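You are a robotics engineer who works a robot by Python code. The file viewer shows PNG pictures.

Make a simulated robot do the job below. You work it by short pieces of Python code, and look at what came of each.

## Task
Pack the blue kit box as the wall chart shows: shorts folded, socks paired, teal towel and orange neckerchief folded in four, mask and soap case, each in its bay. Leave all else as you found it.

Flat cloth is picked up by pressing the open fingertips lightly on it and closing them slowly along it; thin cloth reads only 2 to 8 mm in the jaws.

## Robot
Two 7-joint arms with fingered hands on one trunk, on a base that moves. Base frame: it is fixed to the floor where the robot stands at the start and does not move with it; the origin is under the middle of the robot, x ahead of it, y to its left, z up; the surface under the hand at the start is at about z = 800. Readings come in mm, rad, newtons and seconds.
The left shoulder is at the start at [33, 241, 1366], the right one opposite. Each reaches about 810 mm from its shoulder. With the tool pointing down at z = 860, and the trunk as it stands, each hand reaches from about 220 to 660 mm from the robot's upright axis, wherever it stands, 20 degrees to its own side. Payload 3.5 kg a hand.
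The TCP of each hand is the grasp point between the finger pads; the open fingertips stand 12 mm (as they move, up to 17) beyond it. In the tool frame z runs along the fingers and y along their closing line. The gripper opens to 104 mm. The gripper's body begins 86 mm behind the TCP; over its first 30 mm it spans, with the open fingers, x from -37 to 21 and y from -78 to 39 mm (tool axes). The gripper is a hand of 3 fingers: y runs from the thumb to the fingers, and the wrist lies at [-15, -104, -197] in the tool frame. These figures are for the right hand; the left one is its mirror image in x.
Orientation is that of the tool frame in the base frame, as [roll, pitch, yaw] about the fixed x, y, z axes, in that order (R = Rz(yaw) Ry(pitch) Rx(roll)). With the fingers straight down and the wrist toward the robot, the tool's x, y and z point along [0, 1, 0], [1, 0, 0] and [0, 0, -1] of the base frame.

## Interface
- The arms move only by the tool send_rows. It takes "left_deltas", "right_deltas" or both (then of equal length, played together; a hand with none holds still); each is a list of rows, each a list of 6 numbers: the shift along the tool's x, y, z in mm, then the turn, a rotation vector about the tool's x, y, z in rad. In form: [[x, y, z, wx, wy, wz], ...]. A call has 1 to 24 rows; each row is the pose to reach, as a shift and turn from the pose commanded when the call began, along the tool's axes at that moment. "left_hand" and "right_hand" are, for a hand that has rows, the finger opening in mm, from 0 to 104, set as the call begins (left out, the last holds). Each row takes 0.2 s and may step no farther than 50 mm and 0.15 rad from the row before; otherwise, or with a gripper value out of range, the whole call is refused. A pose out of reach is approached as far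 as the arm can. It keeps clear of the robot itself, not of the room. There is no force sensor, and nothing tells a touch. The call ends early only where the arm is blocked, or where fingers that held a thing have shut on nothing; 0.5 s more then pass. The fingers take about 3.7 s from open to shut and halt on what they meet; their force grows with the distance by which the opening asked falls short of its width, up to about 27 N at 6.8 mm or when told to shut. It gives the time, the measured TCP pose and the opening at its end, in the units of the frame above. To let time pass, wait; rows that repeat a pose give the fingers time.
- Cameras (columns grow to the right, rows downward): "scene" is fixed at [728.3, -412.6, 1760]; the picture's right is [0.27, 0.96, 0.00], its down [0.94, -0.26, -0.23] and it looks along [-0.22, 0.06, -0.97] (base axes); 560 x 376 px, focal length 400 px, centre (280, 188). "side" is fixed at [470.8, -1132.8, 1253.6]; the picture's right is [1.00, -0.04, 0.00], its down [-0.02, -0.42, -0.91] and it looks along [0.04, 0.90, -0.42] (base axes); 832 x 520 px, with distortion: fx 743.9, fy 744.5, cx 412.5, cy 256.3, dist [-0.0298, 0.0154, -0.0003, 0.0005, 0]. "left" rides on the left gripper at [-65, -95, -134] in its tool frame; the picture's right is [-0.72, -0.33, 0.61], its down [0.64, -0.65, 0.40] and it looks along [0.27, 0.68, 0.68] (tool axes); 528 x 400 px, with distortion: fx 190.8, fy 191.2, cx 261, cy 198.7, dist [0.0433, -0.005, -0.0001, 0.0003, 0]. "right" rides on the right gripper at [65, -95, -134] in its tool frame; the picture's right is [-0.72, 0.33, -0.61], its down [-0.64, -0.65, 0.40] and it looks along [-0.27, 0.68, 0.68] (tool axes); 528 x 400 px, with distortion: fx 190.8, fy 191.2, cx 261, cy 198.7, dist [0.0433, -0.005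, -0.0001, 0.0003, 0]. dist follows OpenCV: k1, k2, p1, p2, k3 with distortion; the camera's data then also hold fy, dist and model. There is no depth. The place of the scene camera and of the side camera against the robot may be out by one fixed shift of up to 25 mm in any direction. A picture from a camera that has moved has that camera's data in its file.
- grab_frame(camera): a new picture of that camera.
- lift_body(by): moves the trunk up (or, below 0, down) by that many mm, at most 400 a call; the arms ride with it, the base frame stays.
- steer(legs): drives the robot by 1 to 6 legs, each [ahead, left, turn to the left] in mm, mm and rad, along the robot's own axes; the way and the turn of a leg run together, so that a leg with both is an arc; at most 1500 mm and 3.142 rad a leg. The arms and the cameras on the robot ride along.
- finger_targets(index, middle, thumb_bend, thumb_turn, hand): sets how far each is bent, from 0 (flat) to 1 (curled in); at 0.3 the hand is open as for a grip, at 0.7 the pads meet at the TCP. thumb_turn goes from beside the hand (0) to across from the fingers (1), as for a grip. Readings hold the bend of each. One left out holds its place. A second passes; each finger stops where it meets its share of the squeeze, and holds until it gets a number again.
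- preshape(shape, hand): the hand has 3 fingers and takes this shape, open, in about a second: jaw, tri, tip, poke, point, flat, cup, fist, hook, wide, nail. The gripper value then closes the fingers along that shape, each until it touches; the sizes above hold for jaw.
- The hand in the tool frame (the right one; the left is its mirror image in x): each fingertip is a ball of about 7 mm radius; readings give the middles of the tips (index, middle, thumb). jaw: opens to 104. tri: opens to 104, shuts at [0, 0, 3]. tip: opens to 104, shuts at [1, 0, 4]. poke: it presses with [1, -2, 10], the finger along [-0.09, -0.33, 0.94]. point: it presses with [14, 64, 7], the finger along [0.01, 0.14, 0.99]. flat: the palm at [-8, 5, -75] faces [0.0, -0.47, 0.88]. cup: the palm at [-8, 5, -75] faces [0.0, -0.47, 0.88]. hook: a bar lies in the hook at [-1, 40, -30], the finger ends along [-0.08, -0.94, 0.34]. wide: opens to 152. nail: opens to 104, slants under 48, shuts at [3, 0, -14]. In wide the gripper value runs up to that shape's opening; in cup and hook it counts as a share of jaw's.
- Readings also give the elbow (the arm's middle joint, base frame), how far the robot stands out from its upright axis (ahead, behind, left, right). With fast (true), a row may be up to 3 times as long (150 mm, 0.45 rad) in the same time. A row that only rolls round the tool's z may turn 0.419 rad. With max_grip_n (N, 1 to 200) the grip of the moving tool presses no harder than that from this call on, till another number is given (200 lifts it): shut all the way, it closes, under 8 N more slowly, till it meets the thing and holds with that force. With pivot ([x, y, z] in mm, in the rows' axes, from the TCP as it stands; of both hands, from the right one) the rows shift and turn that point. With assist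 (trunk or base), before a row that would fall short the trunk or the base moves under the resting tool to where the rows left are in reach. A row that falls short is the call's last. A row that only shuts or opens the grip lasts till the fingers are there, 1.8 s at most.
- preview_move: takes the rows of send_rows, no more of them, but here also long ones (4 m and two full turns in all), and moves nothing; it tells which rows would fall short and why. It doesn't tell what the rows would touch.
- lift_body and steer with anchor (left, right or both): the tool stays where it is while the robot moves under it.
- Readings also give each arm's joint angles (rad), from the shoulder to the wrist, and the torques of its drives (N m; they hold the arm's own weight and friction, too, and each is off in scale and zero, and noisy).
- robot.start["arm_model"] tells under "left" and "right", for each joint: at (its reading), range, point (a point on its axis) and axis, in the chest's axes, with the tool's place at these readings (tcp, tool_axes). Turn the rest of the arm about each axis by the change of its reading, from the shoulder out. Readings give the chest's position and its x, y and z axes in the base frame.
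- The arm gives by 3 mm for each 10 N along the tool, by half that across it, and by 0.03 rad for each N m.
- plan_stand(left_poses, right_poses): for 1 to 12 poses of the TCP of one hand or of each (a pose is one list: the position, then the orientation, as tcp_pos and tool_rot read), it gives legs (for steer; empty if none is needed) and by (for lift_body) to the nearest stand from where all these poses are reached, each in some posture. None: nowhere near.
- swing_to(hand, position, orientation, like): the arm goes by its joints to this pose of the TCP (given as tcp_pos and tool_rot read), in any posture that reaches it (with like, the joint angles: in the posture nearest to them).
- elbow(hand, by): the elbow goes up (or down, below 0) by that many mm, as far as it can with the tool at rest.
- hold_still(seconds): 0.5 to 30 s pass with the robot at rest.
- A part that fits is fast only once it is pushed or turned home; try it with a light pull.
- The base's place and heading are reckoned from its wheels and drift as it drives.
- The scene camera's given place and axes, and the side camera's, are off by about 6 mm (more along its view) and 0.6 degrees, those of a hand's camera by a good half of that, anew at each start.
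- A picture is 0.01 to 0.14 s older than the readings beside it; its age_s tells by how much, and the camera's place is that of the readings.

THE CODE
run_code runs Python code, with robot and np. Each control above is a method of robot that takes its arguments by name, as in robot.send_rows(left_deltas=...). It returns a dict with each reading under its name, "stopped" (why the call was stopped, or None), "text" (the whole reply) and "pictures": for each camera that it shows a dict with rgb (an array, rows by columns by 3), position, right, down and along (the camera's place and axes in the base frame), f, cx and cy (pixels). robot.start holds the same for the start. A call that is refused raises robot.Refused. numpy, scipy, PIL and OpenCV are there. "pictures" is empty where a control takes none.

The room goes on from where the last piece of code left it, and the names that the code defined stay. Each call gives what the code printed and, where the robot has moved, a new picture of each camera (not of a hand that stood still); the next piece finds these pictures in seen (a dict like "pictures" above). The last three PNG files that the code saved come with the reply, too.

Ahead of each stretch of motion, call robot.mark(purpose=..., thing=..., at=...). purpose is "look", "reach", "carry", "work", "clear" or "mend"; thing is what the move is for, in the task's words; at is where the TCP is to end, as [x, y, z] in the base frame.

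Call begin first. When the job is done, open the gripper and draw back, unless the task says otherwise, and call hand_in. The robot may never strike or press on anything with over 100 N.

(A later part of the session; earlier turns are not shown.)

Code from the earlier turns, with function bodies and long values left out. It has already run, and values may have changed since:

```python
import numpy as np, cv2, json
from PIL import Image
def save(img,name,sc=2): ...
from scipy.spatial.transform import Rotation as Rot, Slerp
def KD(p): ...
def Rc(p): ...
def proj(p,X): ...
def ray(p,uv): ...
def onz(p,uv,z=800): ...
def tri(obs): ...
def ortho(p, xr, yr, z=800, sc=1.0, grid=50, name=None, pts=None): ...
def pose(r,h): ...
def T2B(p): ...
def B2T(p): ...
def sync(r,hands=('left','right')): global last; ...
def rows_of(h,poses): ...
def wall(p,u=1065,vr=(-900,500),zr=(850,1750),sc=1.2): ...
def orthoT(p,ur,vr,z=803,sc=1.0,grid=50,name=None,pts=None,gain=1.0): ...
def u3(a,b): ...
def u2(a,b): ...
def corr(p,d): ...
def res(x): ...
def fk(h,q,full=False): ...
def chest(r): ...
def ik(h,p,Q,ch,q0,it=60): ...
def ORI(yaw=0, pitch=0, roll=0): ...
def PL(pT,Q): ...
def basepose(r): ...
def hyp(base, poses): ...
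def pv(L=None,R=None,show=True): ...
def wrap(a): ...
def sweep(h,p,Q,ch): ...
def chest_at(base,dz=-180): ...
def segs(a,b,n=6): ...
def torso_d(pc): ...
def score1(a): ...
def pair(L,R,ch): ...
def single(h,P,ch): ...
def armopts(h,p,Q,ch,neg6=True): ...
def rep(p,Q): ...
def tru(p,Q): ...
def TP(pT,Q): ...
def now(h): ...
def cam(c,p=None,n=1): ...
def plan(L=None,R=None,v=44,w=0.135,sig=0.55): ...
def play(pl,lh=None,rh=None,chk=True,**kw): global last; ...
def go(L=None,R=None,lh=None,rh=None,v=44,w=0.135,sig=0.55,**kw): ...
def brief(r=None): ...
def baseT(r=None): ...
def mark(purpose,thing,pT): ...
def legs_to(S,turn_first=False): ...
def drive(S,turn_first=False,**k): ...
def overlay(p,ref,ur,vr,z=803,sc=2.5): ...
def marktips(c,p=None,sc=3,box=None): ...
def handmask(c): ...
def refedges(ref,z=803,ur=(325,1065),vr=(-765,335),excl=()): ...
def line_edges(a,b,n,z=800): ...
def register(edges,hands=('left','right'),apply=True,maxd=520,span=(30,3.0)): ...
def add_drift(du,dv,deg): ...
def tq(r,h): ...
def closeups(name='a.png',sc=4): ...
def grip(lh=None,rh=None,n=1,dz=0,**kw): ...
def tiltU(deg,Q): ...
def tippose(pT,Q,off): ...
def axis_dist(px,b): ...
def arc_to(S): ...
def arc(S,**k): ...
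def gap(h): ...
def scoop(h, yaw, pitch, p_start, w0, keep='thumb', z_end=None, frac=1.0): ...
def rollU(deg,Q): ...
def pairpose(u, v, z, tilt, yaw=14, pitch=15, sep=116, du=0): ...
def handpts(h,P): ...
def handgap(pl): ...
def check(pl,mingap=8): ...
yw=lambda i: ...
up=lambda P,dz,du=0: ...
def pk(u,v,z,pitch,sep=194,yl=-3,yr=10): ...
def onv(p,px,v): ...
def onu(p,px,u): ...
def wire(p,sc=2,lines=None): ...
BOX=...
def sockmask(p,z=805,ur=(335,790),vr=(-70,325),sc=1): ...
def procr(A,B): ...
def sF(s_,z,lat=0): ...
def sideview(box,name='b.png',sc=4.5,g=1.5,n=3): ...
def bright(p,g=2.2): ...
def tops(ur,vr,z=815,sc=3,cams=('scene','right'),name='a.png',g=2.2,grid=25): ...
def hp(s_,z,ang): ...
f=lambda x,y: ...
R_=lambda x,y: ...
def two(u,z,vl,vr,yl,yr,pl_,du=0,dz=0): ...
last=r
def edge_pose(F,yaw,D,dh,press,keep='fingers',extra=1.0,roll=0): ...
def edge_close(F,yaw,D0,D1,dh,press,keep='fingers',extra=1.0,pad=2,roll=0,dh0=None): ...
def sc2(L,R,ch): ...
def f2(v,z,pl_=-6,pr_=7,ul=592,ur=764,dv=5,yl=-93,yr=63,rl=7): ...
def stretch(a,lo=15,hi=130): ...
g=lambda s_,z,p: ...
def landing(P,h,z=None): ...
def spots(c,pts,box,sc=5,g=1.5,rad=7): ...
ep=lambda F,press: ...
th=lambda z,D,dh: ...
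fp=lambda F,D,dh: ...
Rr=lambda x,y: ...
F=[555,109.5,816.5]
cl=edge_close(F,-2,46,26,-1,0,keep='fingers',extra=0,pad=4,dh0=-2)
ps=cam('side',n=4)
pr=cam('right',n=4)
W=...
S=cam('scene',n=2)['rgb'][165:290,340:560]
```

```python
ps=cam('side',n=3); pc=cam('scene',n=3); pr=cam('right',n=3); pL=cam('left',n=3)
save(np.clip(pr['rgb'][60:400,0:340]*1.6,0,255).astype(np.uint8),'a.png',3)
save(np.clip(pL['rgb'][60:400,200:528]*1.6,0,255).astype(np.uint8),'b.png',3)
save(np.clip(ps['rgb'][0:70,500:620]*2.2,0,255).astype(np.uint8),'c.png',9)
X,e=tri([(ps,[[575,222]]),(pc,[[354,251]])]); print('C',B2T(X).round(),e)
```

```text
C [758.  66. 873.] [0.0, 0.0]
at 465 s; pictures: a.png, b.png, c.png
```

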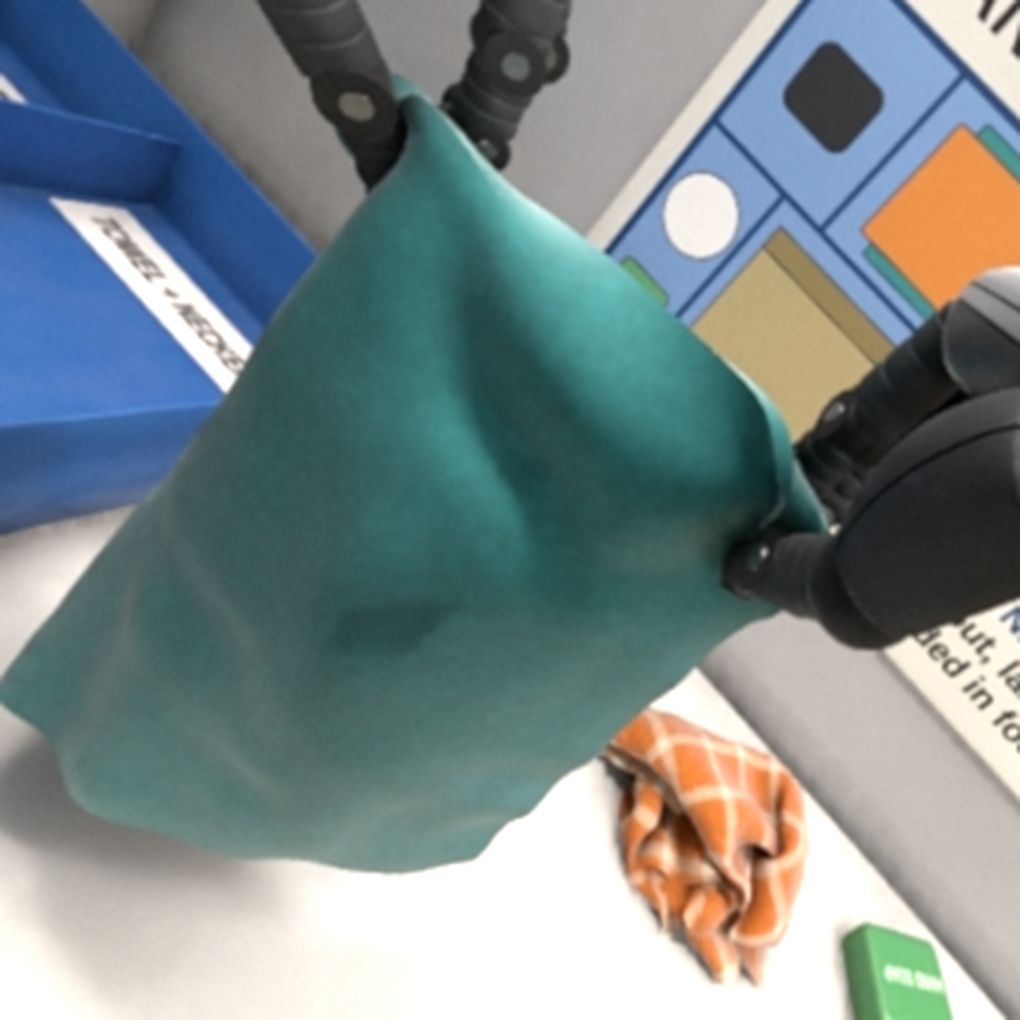

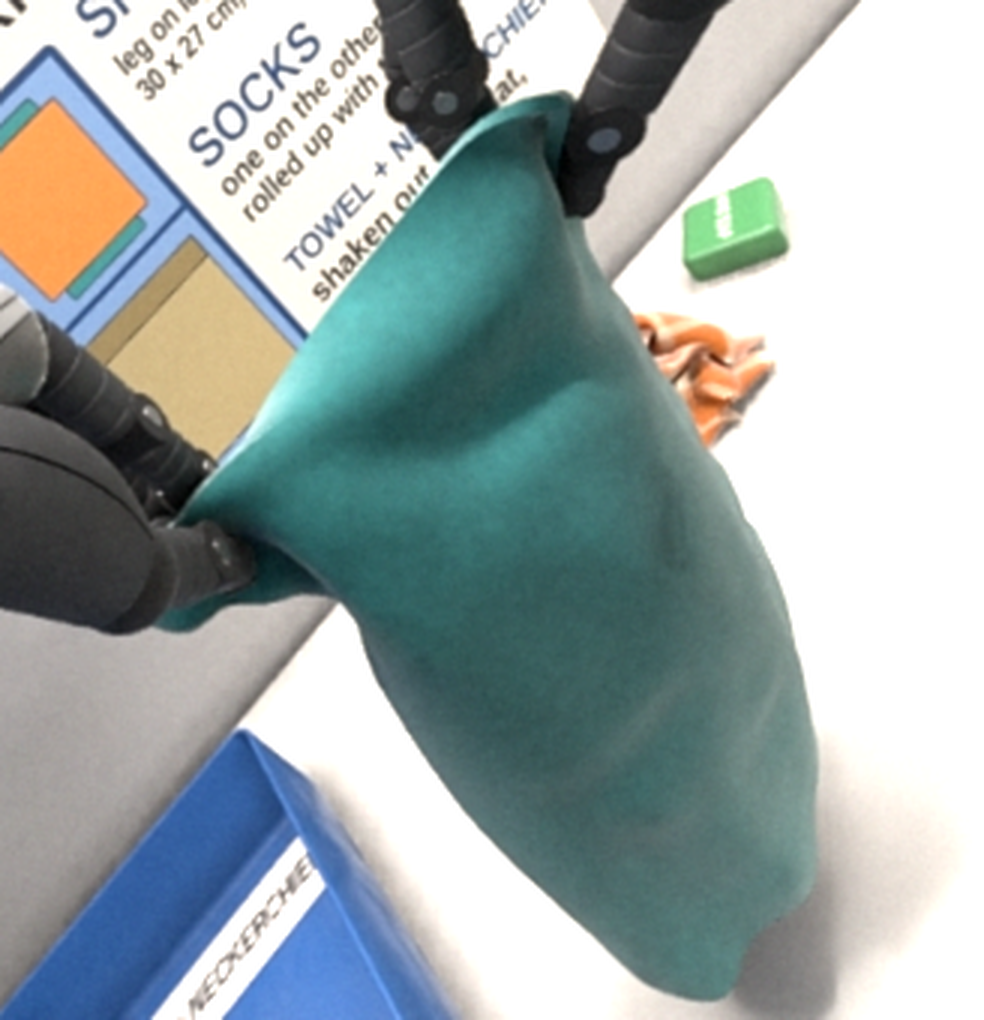

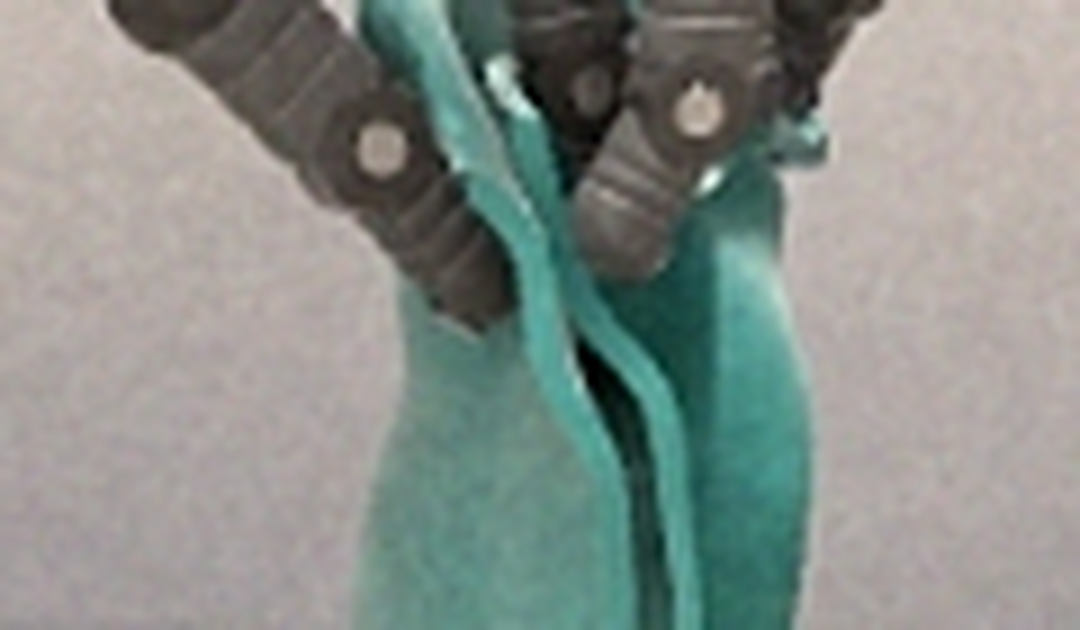

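```python
X,e=tri([(pr,[[0,291.7]]),(pL,[[441.7,392.7]])]); print('E2',B2T(X).round(),e)
print(np.round(BOX,0).tolist())
save(np.clip(pc['rgb'][80:376,440:560]*1.8,0,255).astype(np.uint8),'a.png',4)
Image.fromarray(wire(ps)[100:480,700:1500]).resize((1600,760)).save('b.png')
```

```text
E2 [697. 235. 861.] [1.3, 1.3]
[[[366, 337, 887], [957, 337, 887]], [[366, 825, 887], [957, 825, 887]], [[366, 337, 887], [366, 825, 887]], [[957, 337, 887], [957, 825, 887]], [[700, 337, 868], [700, 825, 868]], [[368, 680, 868], [700, 680, 868]], [[700, 610, 868], [955, 610, 868]], [[368, 680, 803], [700, 680, 803]], [[700, 340, 803], [700, 680, 803]]]
at 465 s; pictures: a.png, b.png
```

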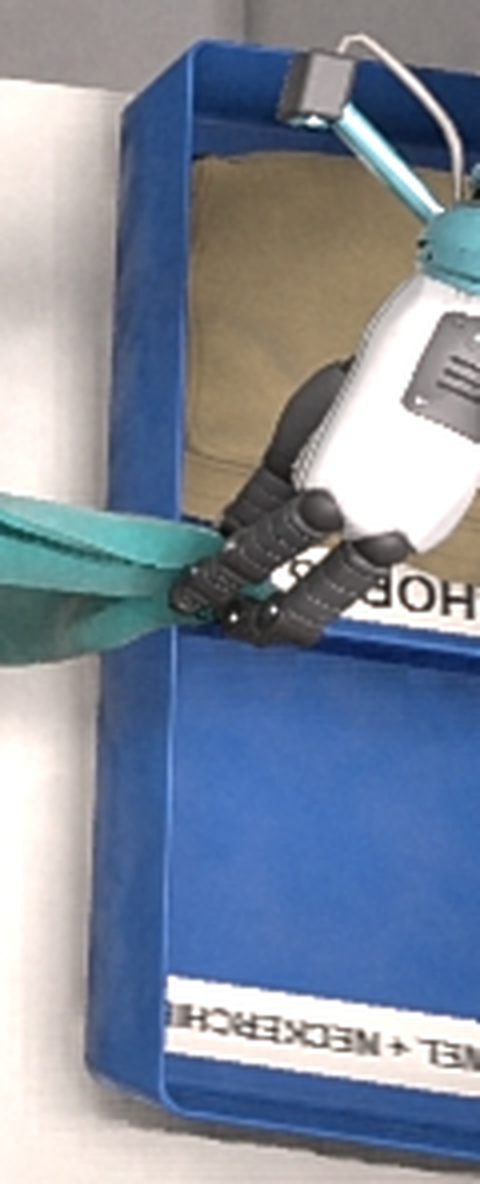

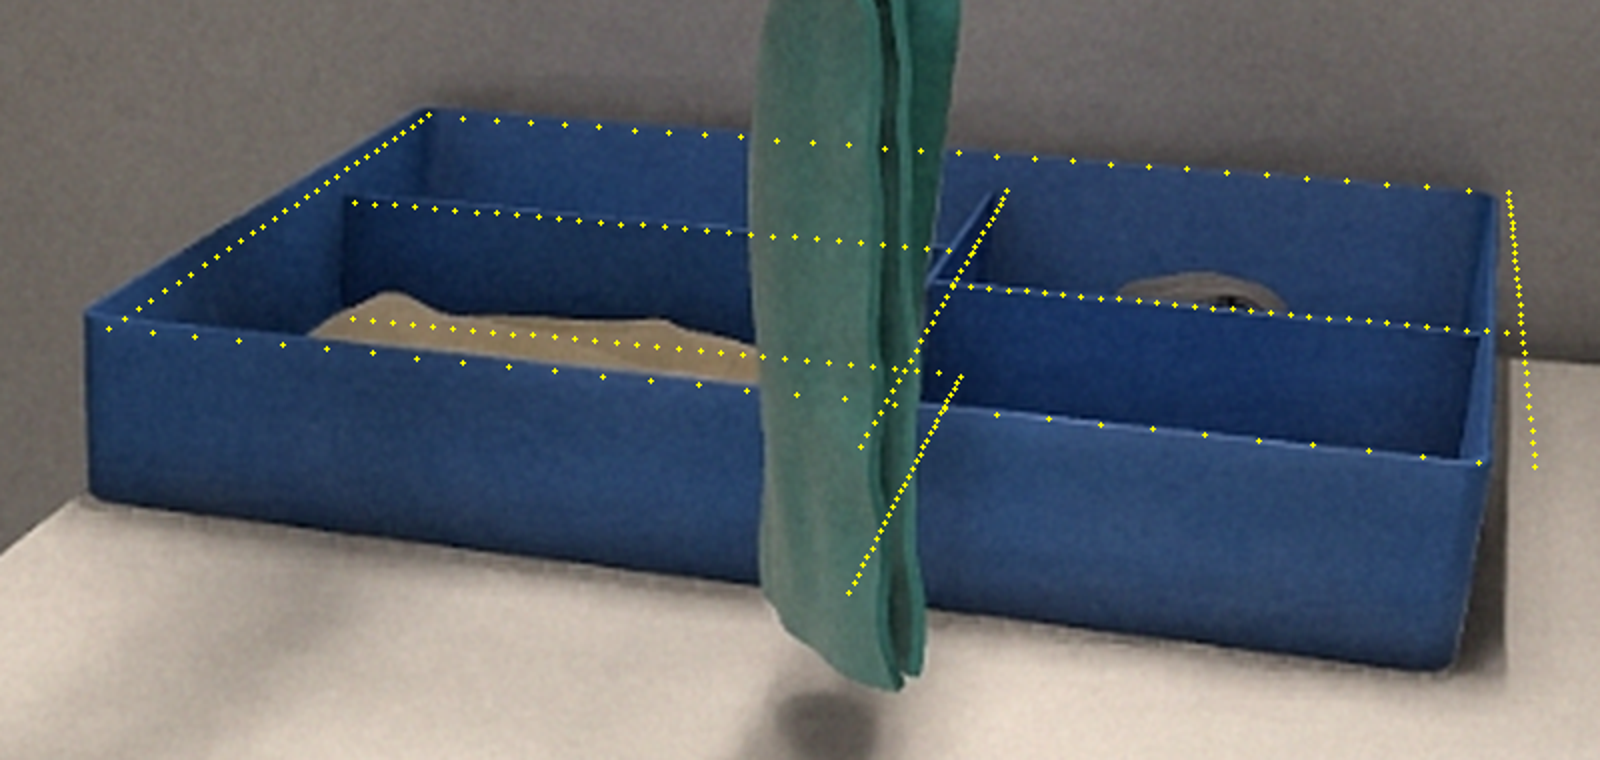

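```python
Sd=lambda x,y:[[(700+(x+.5)/2)/2-.5,(100+(y+.5)/2)/2-.5]]; Sc=lambda x,y:[[440+(x+.5)/4-.5,80+(y+.5)/4-.5]]
print('near right',[B2T(onz(p,uv,887)[0]).round() for p,uv in((ps,Sd(88,313)),(pc,Sc(192,42)))])
print('far right',[B2T(onz(p,uv,887)[0]).round() for p,uv in((ps,Sd(1491,464)),(pc,Sc(162,1112)))])
print('near left',B2T(onz(ps,Sd(422,108),887)[0]).round(),'far left',B2T(onz(ps,Sd(1497,193),887)[0]).round())
print('div junction',B2T(onz(ps,Sd(932,282),868)[0]).round(),'div left',B2T(onz(ps,Sd(993,192),868)[0]).round(),'far div end',B2T(onz(ps,Sd(1482,333),868)[0]).round())
print('cross div scene',B2T(onz(pc,Sc(470,652),868)[0]).round(),B2T(onz(pc,Sc(340,637),868)[0]).round(),'far rim',B2T(onz(pc,Sc(470,1155),887)[0]).round())
from scipy.optimize import least_squares
BOX0=[np.array(b,float) for b in BOX]
def mvbox(x): 
    R_=Rot.from_euler('z',np.radians(x[2])); c=np.array([660,580,0]); return [R_.apply(b-c)+c+[x[0],x[1],0] for b in BOX0]
obs=[(ps,Sd(88,313),0,0),(pc,Sc(192,42),0,0),(ps,Sd(1491,464),0,1),(pc,Sc(162,1112),0,1),(ps,Sd(422,108),1,0),(ps,Sd(1497,193),1,1),(ps,Sd(932,282),6,0),(ps,Sd(993,192),4,1)]
res=least_squares(lambda x:np.concatenate([proj(p,T2B(mvbox(x)[i][j]))[0]-uv[0] for p,uv,i,j in obs]),[0,0,0]); print(res.x.round(1),res.fun.round(1))
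BOX=[[b[0].tolist(),b[1].tolist()] for b in mvbox(res.x)]; print(np.round(BOX).tolist())
Image.fromarray(np.hstack([wire(pr)[:, :700],wire(pL)[:,356:]])).save('a.png')
```

```text
near right [array([346., 359., 887.]), array([347., 348., 887.])]
far right [array([941., 337., 887.]), array([942., 334., 887.])]
near left [355. 846. 887.] far left [951. 825. 887.]
div junction [689. 614. 868.] div left [692. 822. 868.] far div end [944. 608. 868.]
cross div scene [686. 511. 868.] [686. 440. 868.] far rim [944. 489. 887.]
[-11.8   4.7  -1.1] [-0.7  1.7 -0.1  1.  -0.2  0.1  0.8 -0.9  0.4  1.  -0.3  0.1  0.1  0.1  0.9 -0.6]
[[[349.0, 348.0, 887.0], [940.0, 336.0, 887.0]], [[359.0, 836.0, 887.0], [950.0, 824.0, 887.0]], [[349.0, 348.0, 887.0], [359.0, 836.0, 887.0]], [[940.0, 336.0, 887.0], [950.0, 824.0, 887.0]], [[683.0, 341.0, 868.0], [693.0, 829.0, 868.0]], [[358.0, 691.0, 868.0], [690.0, 684.0, 868.0]], [[689.0, 614.0, 868.0], [944.0, 609.0, 868.0]], [[358.0, 691.0, 803.0], [690.0, 684.0, 803.0]], [[683.0, 344.0, 803.0], [690.0, 684.0, 803.0]]]
at 465 s; pictures: a.png
```

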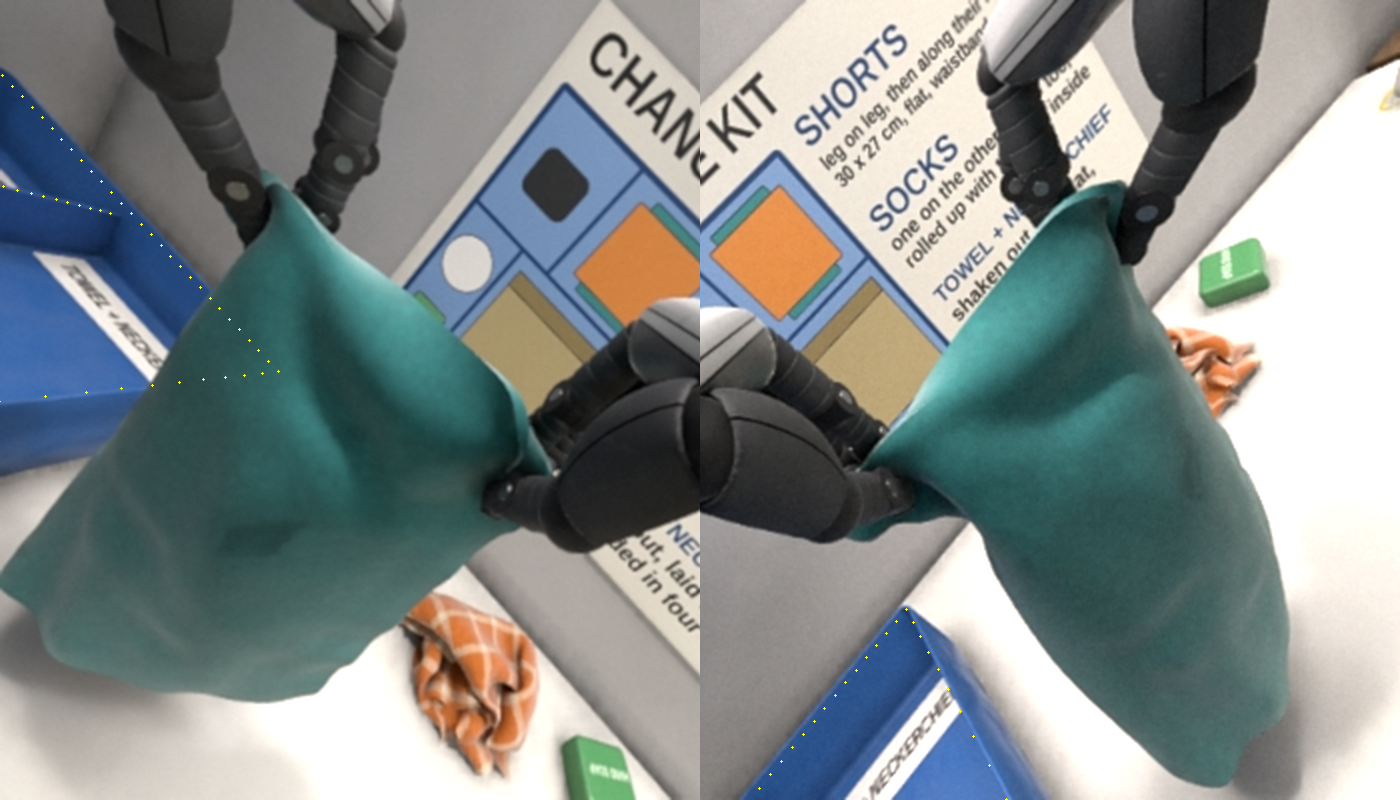

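```python
def PP(ul,zl,p,ur=None,zr=None,yl=-20,yr=14,vl=543,vr=392): return TP([ul,vl,zl],ORI(yl,p)),TP([ul if ur is None else ur,vr,zl-14 if zr is None else zr],ORI(yr,p))
path=[PP(870,1185,30),PP(880,1075,28),PP(820,1035,25),PP(735,935,20),PP(850,833,15,ur=836,zr=831)]
for S in [(143,325,0),(140,325,2),(138,325,4),(136,325,6)]:
    for dz in (-86,-130,-170,-200):
        ch=chest_at(S,dz); print(S,dz,[sc2(L,R,ch) for L,R in path])
print(last['stands out'])
```

```text
(143, 325, 0) -86 [(65, 148, 66, 65), (21, 143, 21, 63), (61, 154, 76, 61), (57, 160, 81, 57), (True, True)]
(143, 325, 0) -130 [(65, 149, 71, 65), (60, 147, 60, 63), (61, 158, 81, 61), (57, 144, 87, 57), (False, True)]
(143, 325, 0) -170 [(65, 149, 70, 65), (63, 149, 68, 63), (61, 160, 84, 61), (57, 124, 91, 57), (5, 107, 5, 51)]
(143, 325, 0) -200 [(65, 148, 69, 65), (63, 150, 72, 63), (61, 161, 86, 61), (57, 112, 93, 57), (50, 107, 50, 51)]
(140, 325, 2) -86 [(65, 142, 76, 65), (38, 136, 38, 63), (61, 149, 82, 61), (57, 156, 86, 57), (True, True)]
(140, 325, 2) -130 [(65, 143, 78, 65), (63, 140, 73, 63), (61, 153, 87, 61), (57, 154, 92, 57), (False, True)]
(140, 325, 2) -170 [(65, 143, 77, 65), (63, 143, 77, 63), (61, 155, 90, 61), (57, 134, 96, 57), (22, 106, 22, 51)]
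(140, 325, 2) -200 [(65, 142, 76, 65), (63, 144, 79, 63), (61, 156, 92, 61), (57, 121, 98, 57), (51, 107, 66, 51)]
(138, 325, 4) -86 [(65, 136, 83, 65), (58, 116, 58, 63), (61, 143, 88, 61), (57, 152, 91, 57), (True, True)]
(138, 325, 4) -130 [(65, 137, 85, 65), (63, 134, 81, 63), (61, 148, 93, 61), (57, 157, 97, 57), (False, True)]
(138, 325, 4) -170 [(65, 136, 84, 65), (63, 137, 85, 63), (61, 150, 96, 61), (57, 143, 101, 57), (42, 77, 42, 51)]
(138, 325, 4) -200 [(65, 135, 83, 65), (63, 138, 86, 63), (61, 152, 97, 61), (57, 130, 103, 57), (51, 107, 76, 51)]
(136, 325, 6) -86 [(65, 129, 90, 65), (63, 85, 78, 63), (61, 138, 94, 61), (57, 147, 96, 57), (True, True)]
(136, 325, 6) -130 [(65, 130, 92, 65), (63, 127, 88, 63), (61, 142, 99, 61), (57, 153, 102, 57), (True, False)]
(136, 325, 6) -170 [(65, 130, 91, 65), (63, 130, 92, 63), (61, 145, 102, 61), (57, 152, 106, 57), (48, 48, 61, 51)]
(136, 325, 6) -200 [(65, 129, 90, 65), (63, 131, 93, 63), (61, 146, 103, 61), (57, 140, 108, 57), (51, 96, 84, 51)]
[610.0, 240.0, 440.0, 360.0]
at 465 s; pictures: none, as the robot has not moved
```

```python
mark('carry','teal towel',[860,468,1175])
go(L=[TP([810,245,1180],ORI(-22,30))],R=[TP([810,94,1170],ORI(14,30))],v=22)
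r=arc((138,325,4)); brief(); print(gap('left'),gap('right'))
pL=cam('left',n=2); pr=cam('right',n=2)
Image.fromarray(np.hstack([wire(pL),wire(pr)])).resize((1760,667)).save('a.png')
```

```text
t 468.6 stopped None
  left T [ 790.8  497.1 1179.8] w 0.0 err [0. 0. 0.] 0.0 tipz [1172.4 1170.2 1164.9] q [ 1.06  0.37 -0.55  1.58  0.58 -1.09  0.25] elbow [ 411.  681. 1142.]
  right T [ 803.9  345.6 1167.8] w 0.0 err [0. 0. 0.] 0.0 tipz [1158.4 1158.6 1152.9] q [ 1.16  0.17 -0.79  1.48  0.25 -1.16  0.63] elbow [ 477.   77. 1157.]
  base [136.3 326.2   3.9] chest z 1280.5
[ 3.2  3.1 16.2 12.4] [ 2.6  4.8 15.6 15.1]
at 470 s; pictures: scene, right, left, side, a.png
```

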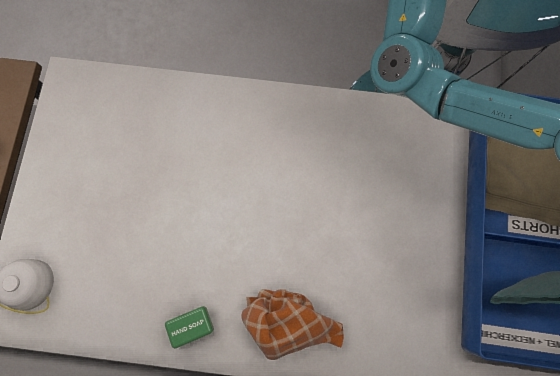

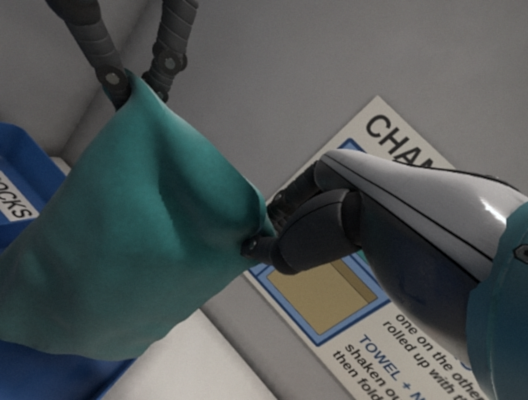

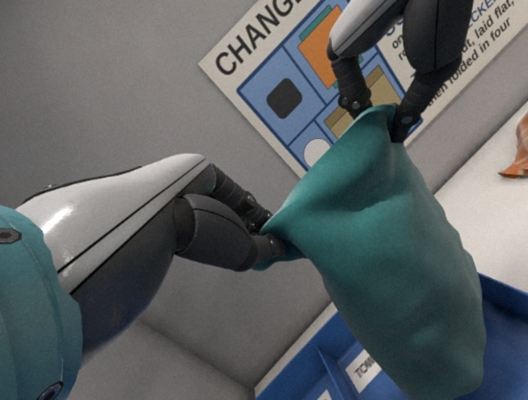

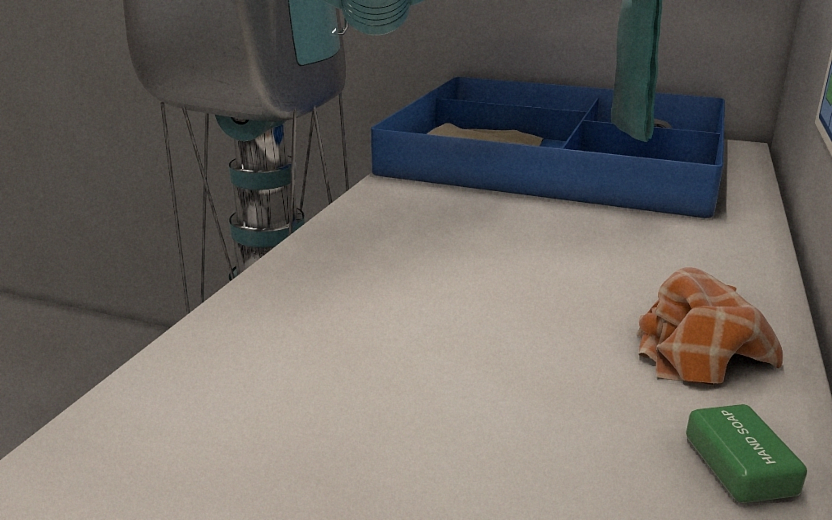

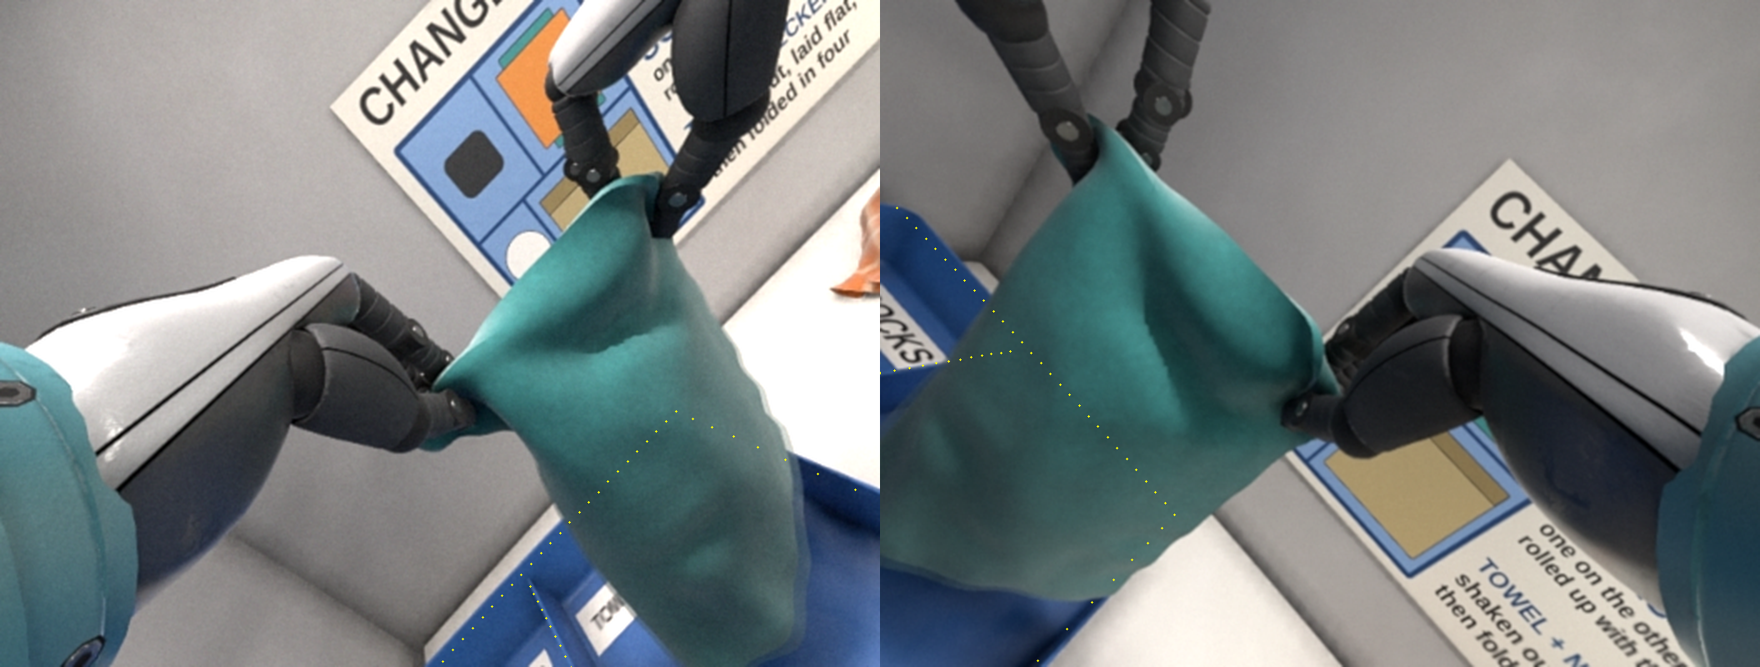

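```python
L,R=PP(872,1185,28)
mark('carry','teal towel',[872,468,1085])
go(L=[L],R=[R],v=18)
r=robot.lift_body(by=-98); sync(r); brief()
ps=cam('side'); pc=cam('scene'); pr=cam('right'); pL=cam('left')
Image.fromarray(np.hstack([wire(pL),wire(pr)])).resize((1760,667)).save('a.png')
tops((660,980),(320,560),z=820,sc=2.5,cams=('scene',),name='b.png',g=1.9)
```

```text
t 474.2 stopped None
  left T [ 871.   543.1 1089.3] w 0.0 err [0. 0. 0.] 0.0 tipz [1081.6 1079.6 1074.6] q [ 1.27  0.27 -0.4   1.17  0.71 -1.04 -0.12] elbow [ 462.  659. 1077.]
  right T [ 870.7  392.2 1075. ] w 0.0 err [0. 0. 0.] 0.0 tipz [1065.4 1065.6 1060.1] q [ 1.28 -0.17 -0.53  1.06 -0.01 -1.07  0.46] elbow [ 497.  176. 1078.]
  base [136.2 326.6   3.9] chest z 1183.0
at 475 s; pictures: scene, right, left, side, a.png, b.png
```

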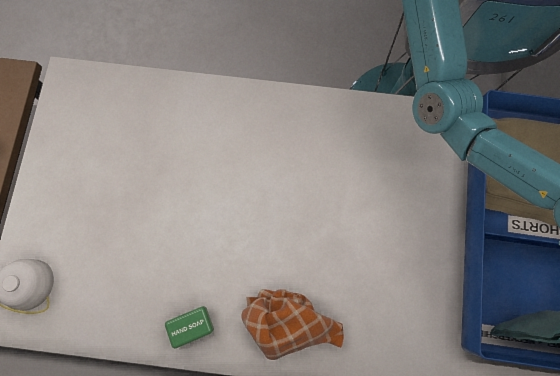

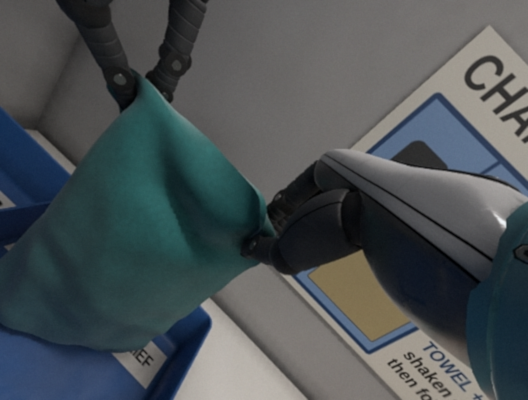

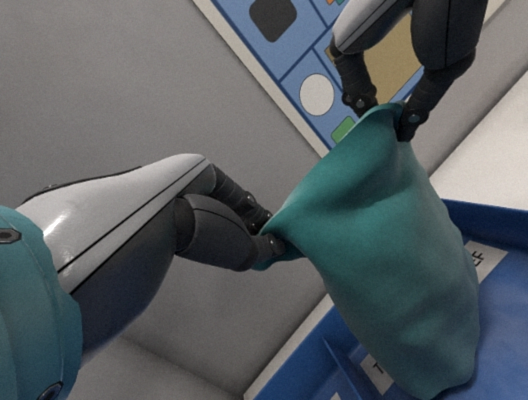

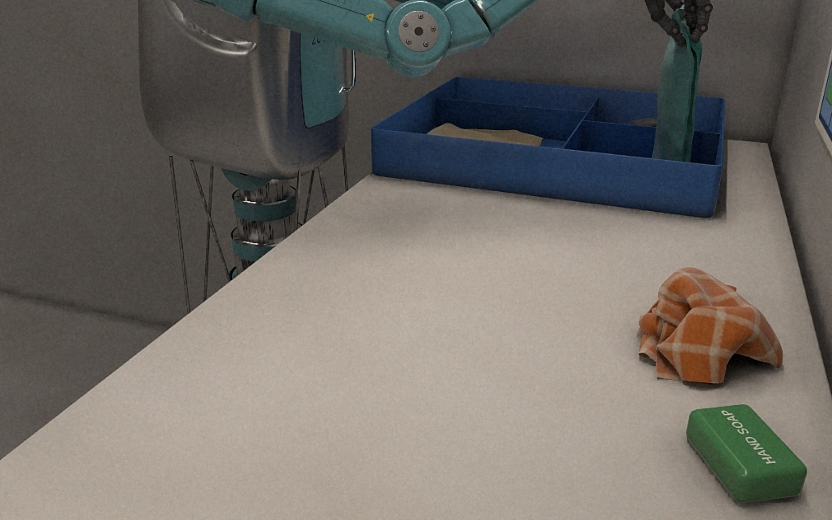

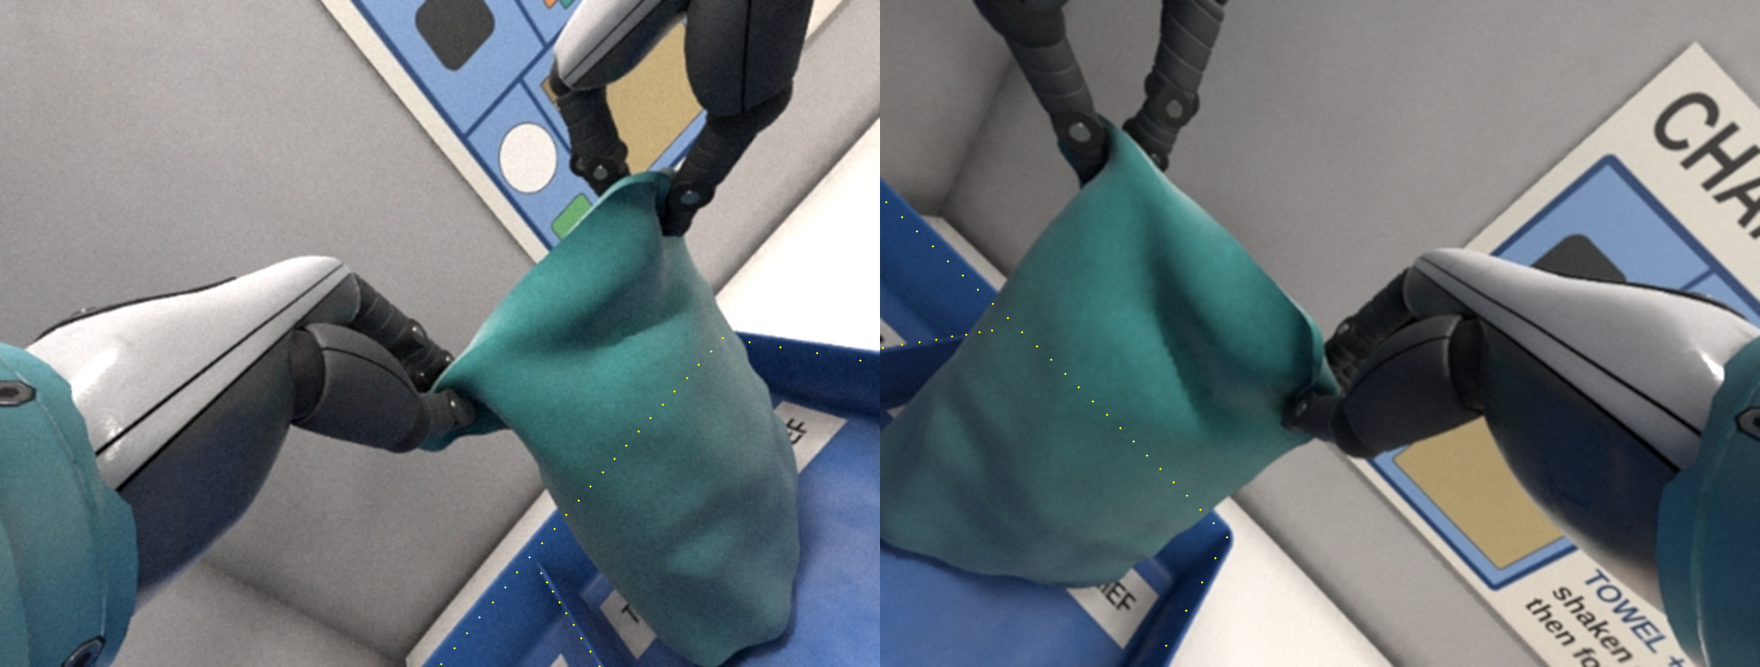

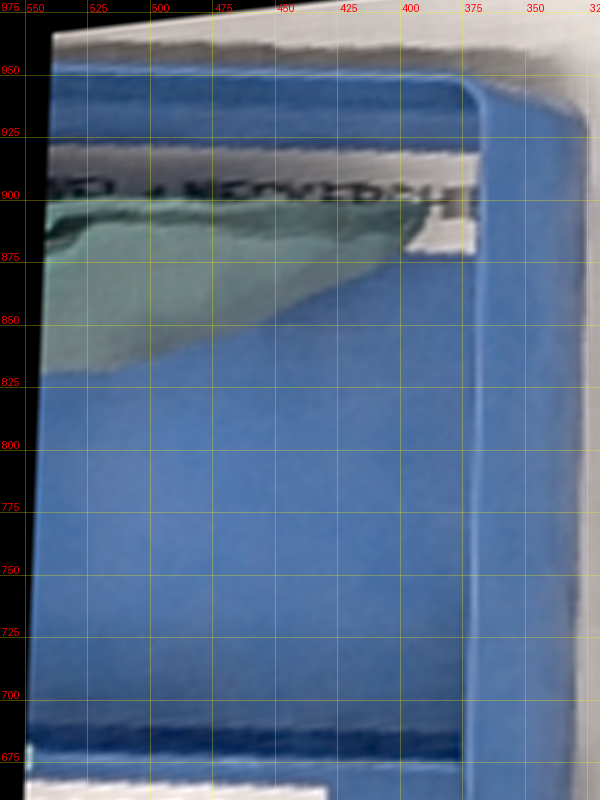

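```python
kw=dict(vl=536,vr=385)
W=[PP(872,1070,28,**kw),PP(815,1042,26,**kw),PP(742,945,22,**kw)]
mark('work','teal towel',[742,460,938])
go(L=[w[0] for w in W],R=[w[1] for w in W],v=[12,16,18],sig=0.4); brief()
pr=cam('right',n=2); pL=cam('left',n=2)
tops((660,980),(320,560),z=812,sc=2.5,cams=('scene',),name='b.png',g=1.9)
sideview((540,60,740,200),'a.png',sc=5,g=1.8)
```

```text
t 478.2 stopped None
  left T [742.4 536.4 943.2] w 0.0 err [ 0.4  0.4 -1.8] 0.005 tipz [934.6 932.8 929.1] q [ 0.72  0.44 -0.38  1.79  0.58 -1.09  0.1 ] elbow [355. 701. 960.]
  right T [742.5 384.3 928.9] w 0.0 err [ 0.5 -0.7 -2.1] 0.007 tipz [918.6 919.2 914.8] q [ 0.89  0.07 -0.87  1.62 -0.08 -1.29  0.78] elbow [444. 108. 970.]
  base [136.2 326.6   3.9] chest z 1182.7
at 479 s; pictures: scene, right, left, side, b.png, a.png
```

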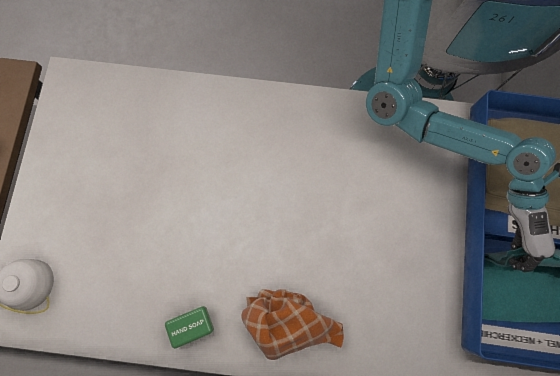

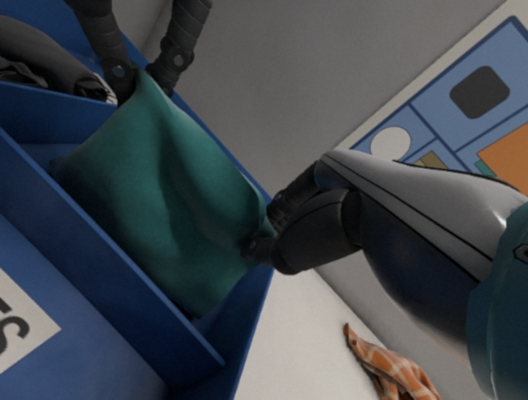

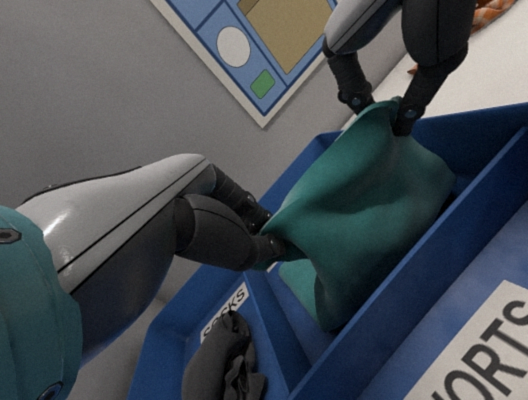

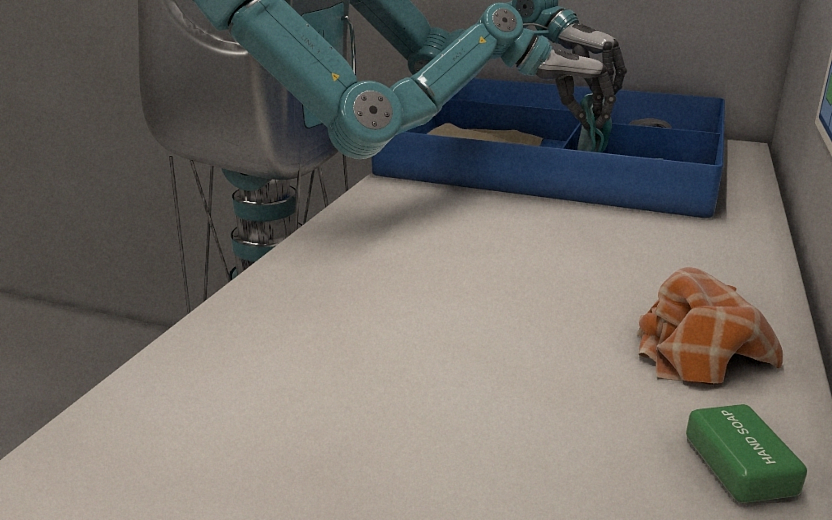

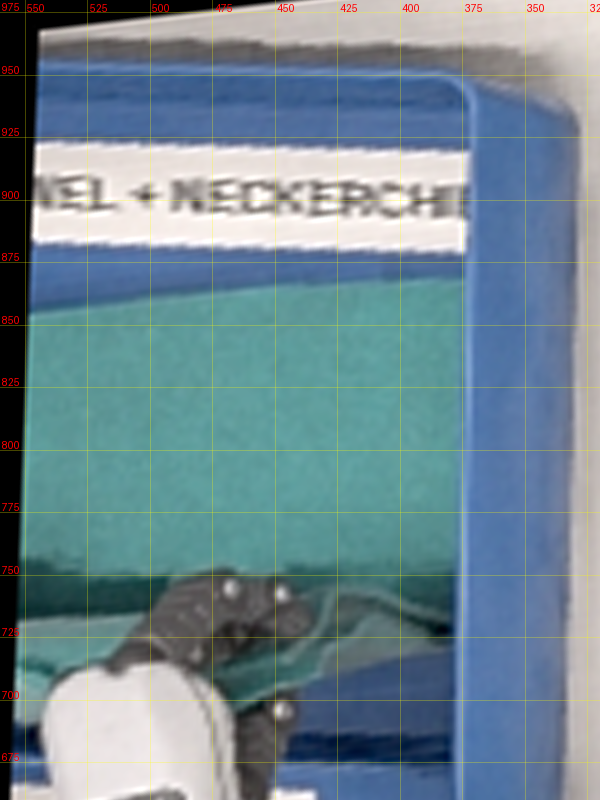

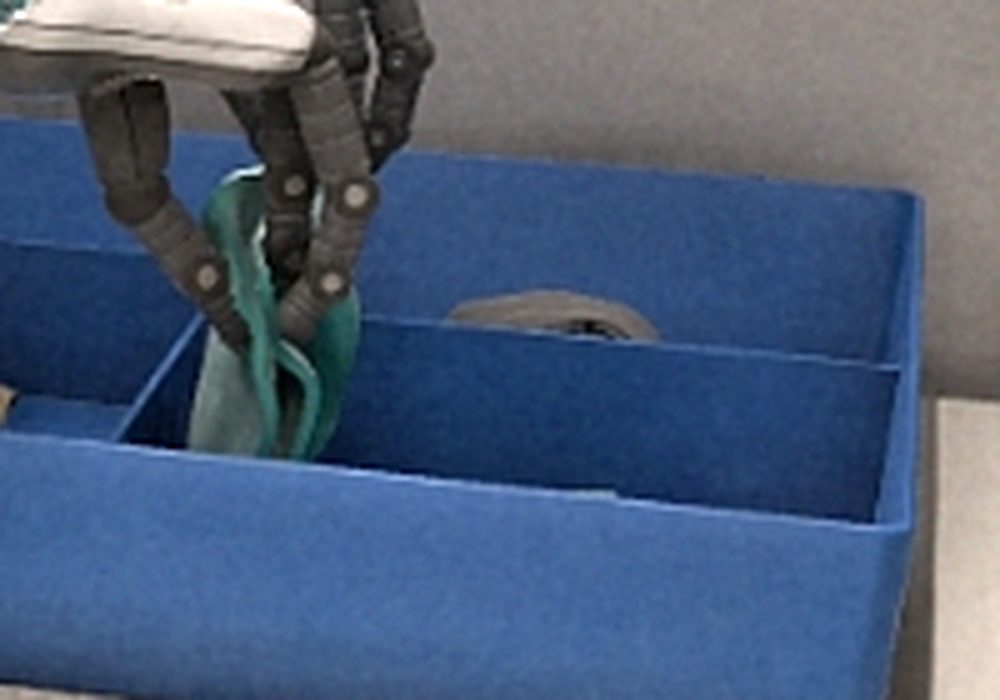

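```python
ch=chest_at(baseT(),-184)
for p in (0,4,8,12): print(p,sc2(*PP(824,837,p,ur=830,zr=836,vl=538,vr=385),ch))
r=robot.elbow(hand='left',by=45); sync(r,['left']); brief()
W=[PP(790,885,14,ur=790,zr=876,vl=537,vr=385),PP(824,838,6,ur=830,zr=837,vl=538,vr=385)]
pl=plan(L=[w[0] for w in W],R=[w[1] for w in W],v=[14,12],sig=0.5); print(handgap(pl).round(),check(pl))
```

```text
0 (False, True)
4 (19, 110, 19, 40)
8 (45, 127, 48, 45)
12 (50, 118, 73, 50)
t 479.5 stopped None
  left T [742.4 535.9 943.1] w 0.0 err [0. 0. 0.] 0.0 tipz [934.5 932.7 929. ] q [ 0.84  0.62 -0.63  1.79  0.64 -0.97  0.31] elbow [360. 745. 997.]
  right T [742.7 384.3 929.4] w 0.0 err [ 0.7 -0.6 -1.6] 0.006 tipz [919.1 919.6 915.3] q [ 0.9   0.07 -0.87  1.62 -0.08 -1.29  0.78] elbow [444. 108. 971.]
  base [136.2 326.6   3.9] chest z 1182.7
[68. 67. 66. 64. 63. 61. 60. 58. 56. 55. 53. 53.] True
at 480 s; pictures: scene, side
```

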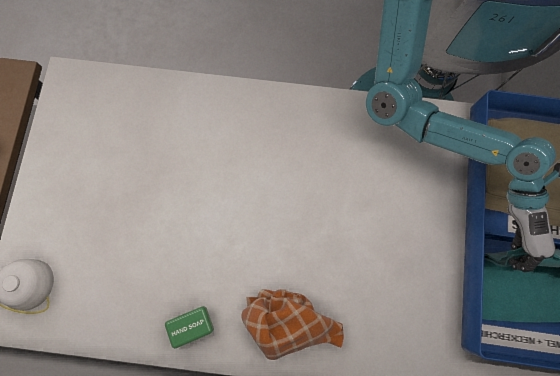

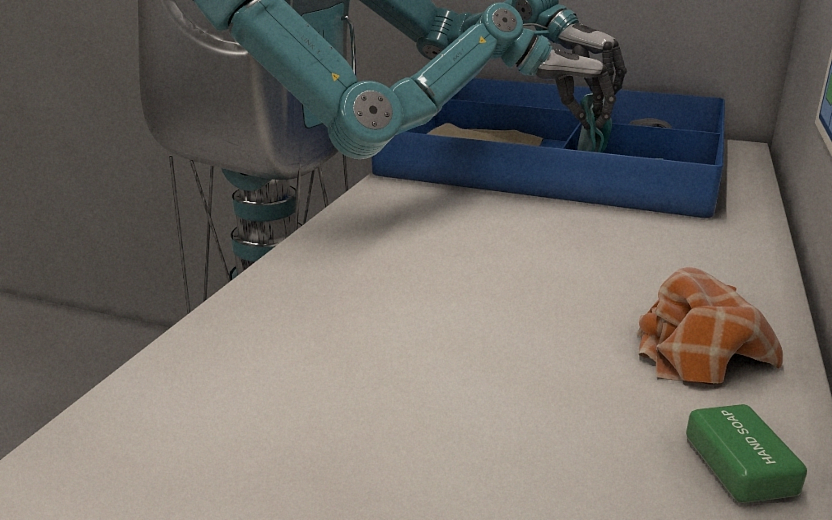

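```python
mark('work','teal towel',[827,461,838])
play(pl); brief()
tops((660,980),(320,620),z=822,sc=2.0,cams=('scene','left','right'),name='b.png',g=2.0)
closeups('a.png')
```

```text
t 483.2 stopped None
  left T [824.4 538.2 837.7] w 0.0 err [ 0.4  0.2 -0.3] 0.007 tipz [826.7 827.1 826. ] q [ 1.11  0.3  -0.77  0.93  0.81 -0.87 -0.07] elbow [ 439.  657. 1029.]
  right T [831.6 383.5 835. ] w 0.0 err [ 1.6 -1.5 -2. ] 0.004 tipz [823.2 824.6 824.2] q [ 1.24 -0.15 -0.97  0.59  0.36 -0.85  0.61] elbow [ 490.  178. 1059.]
  base [136.2 326.6   3.9] chest z 1182.5
at 483 s; pictures: scene, right, left, side, b.png, a.png
```

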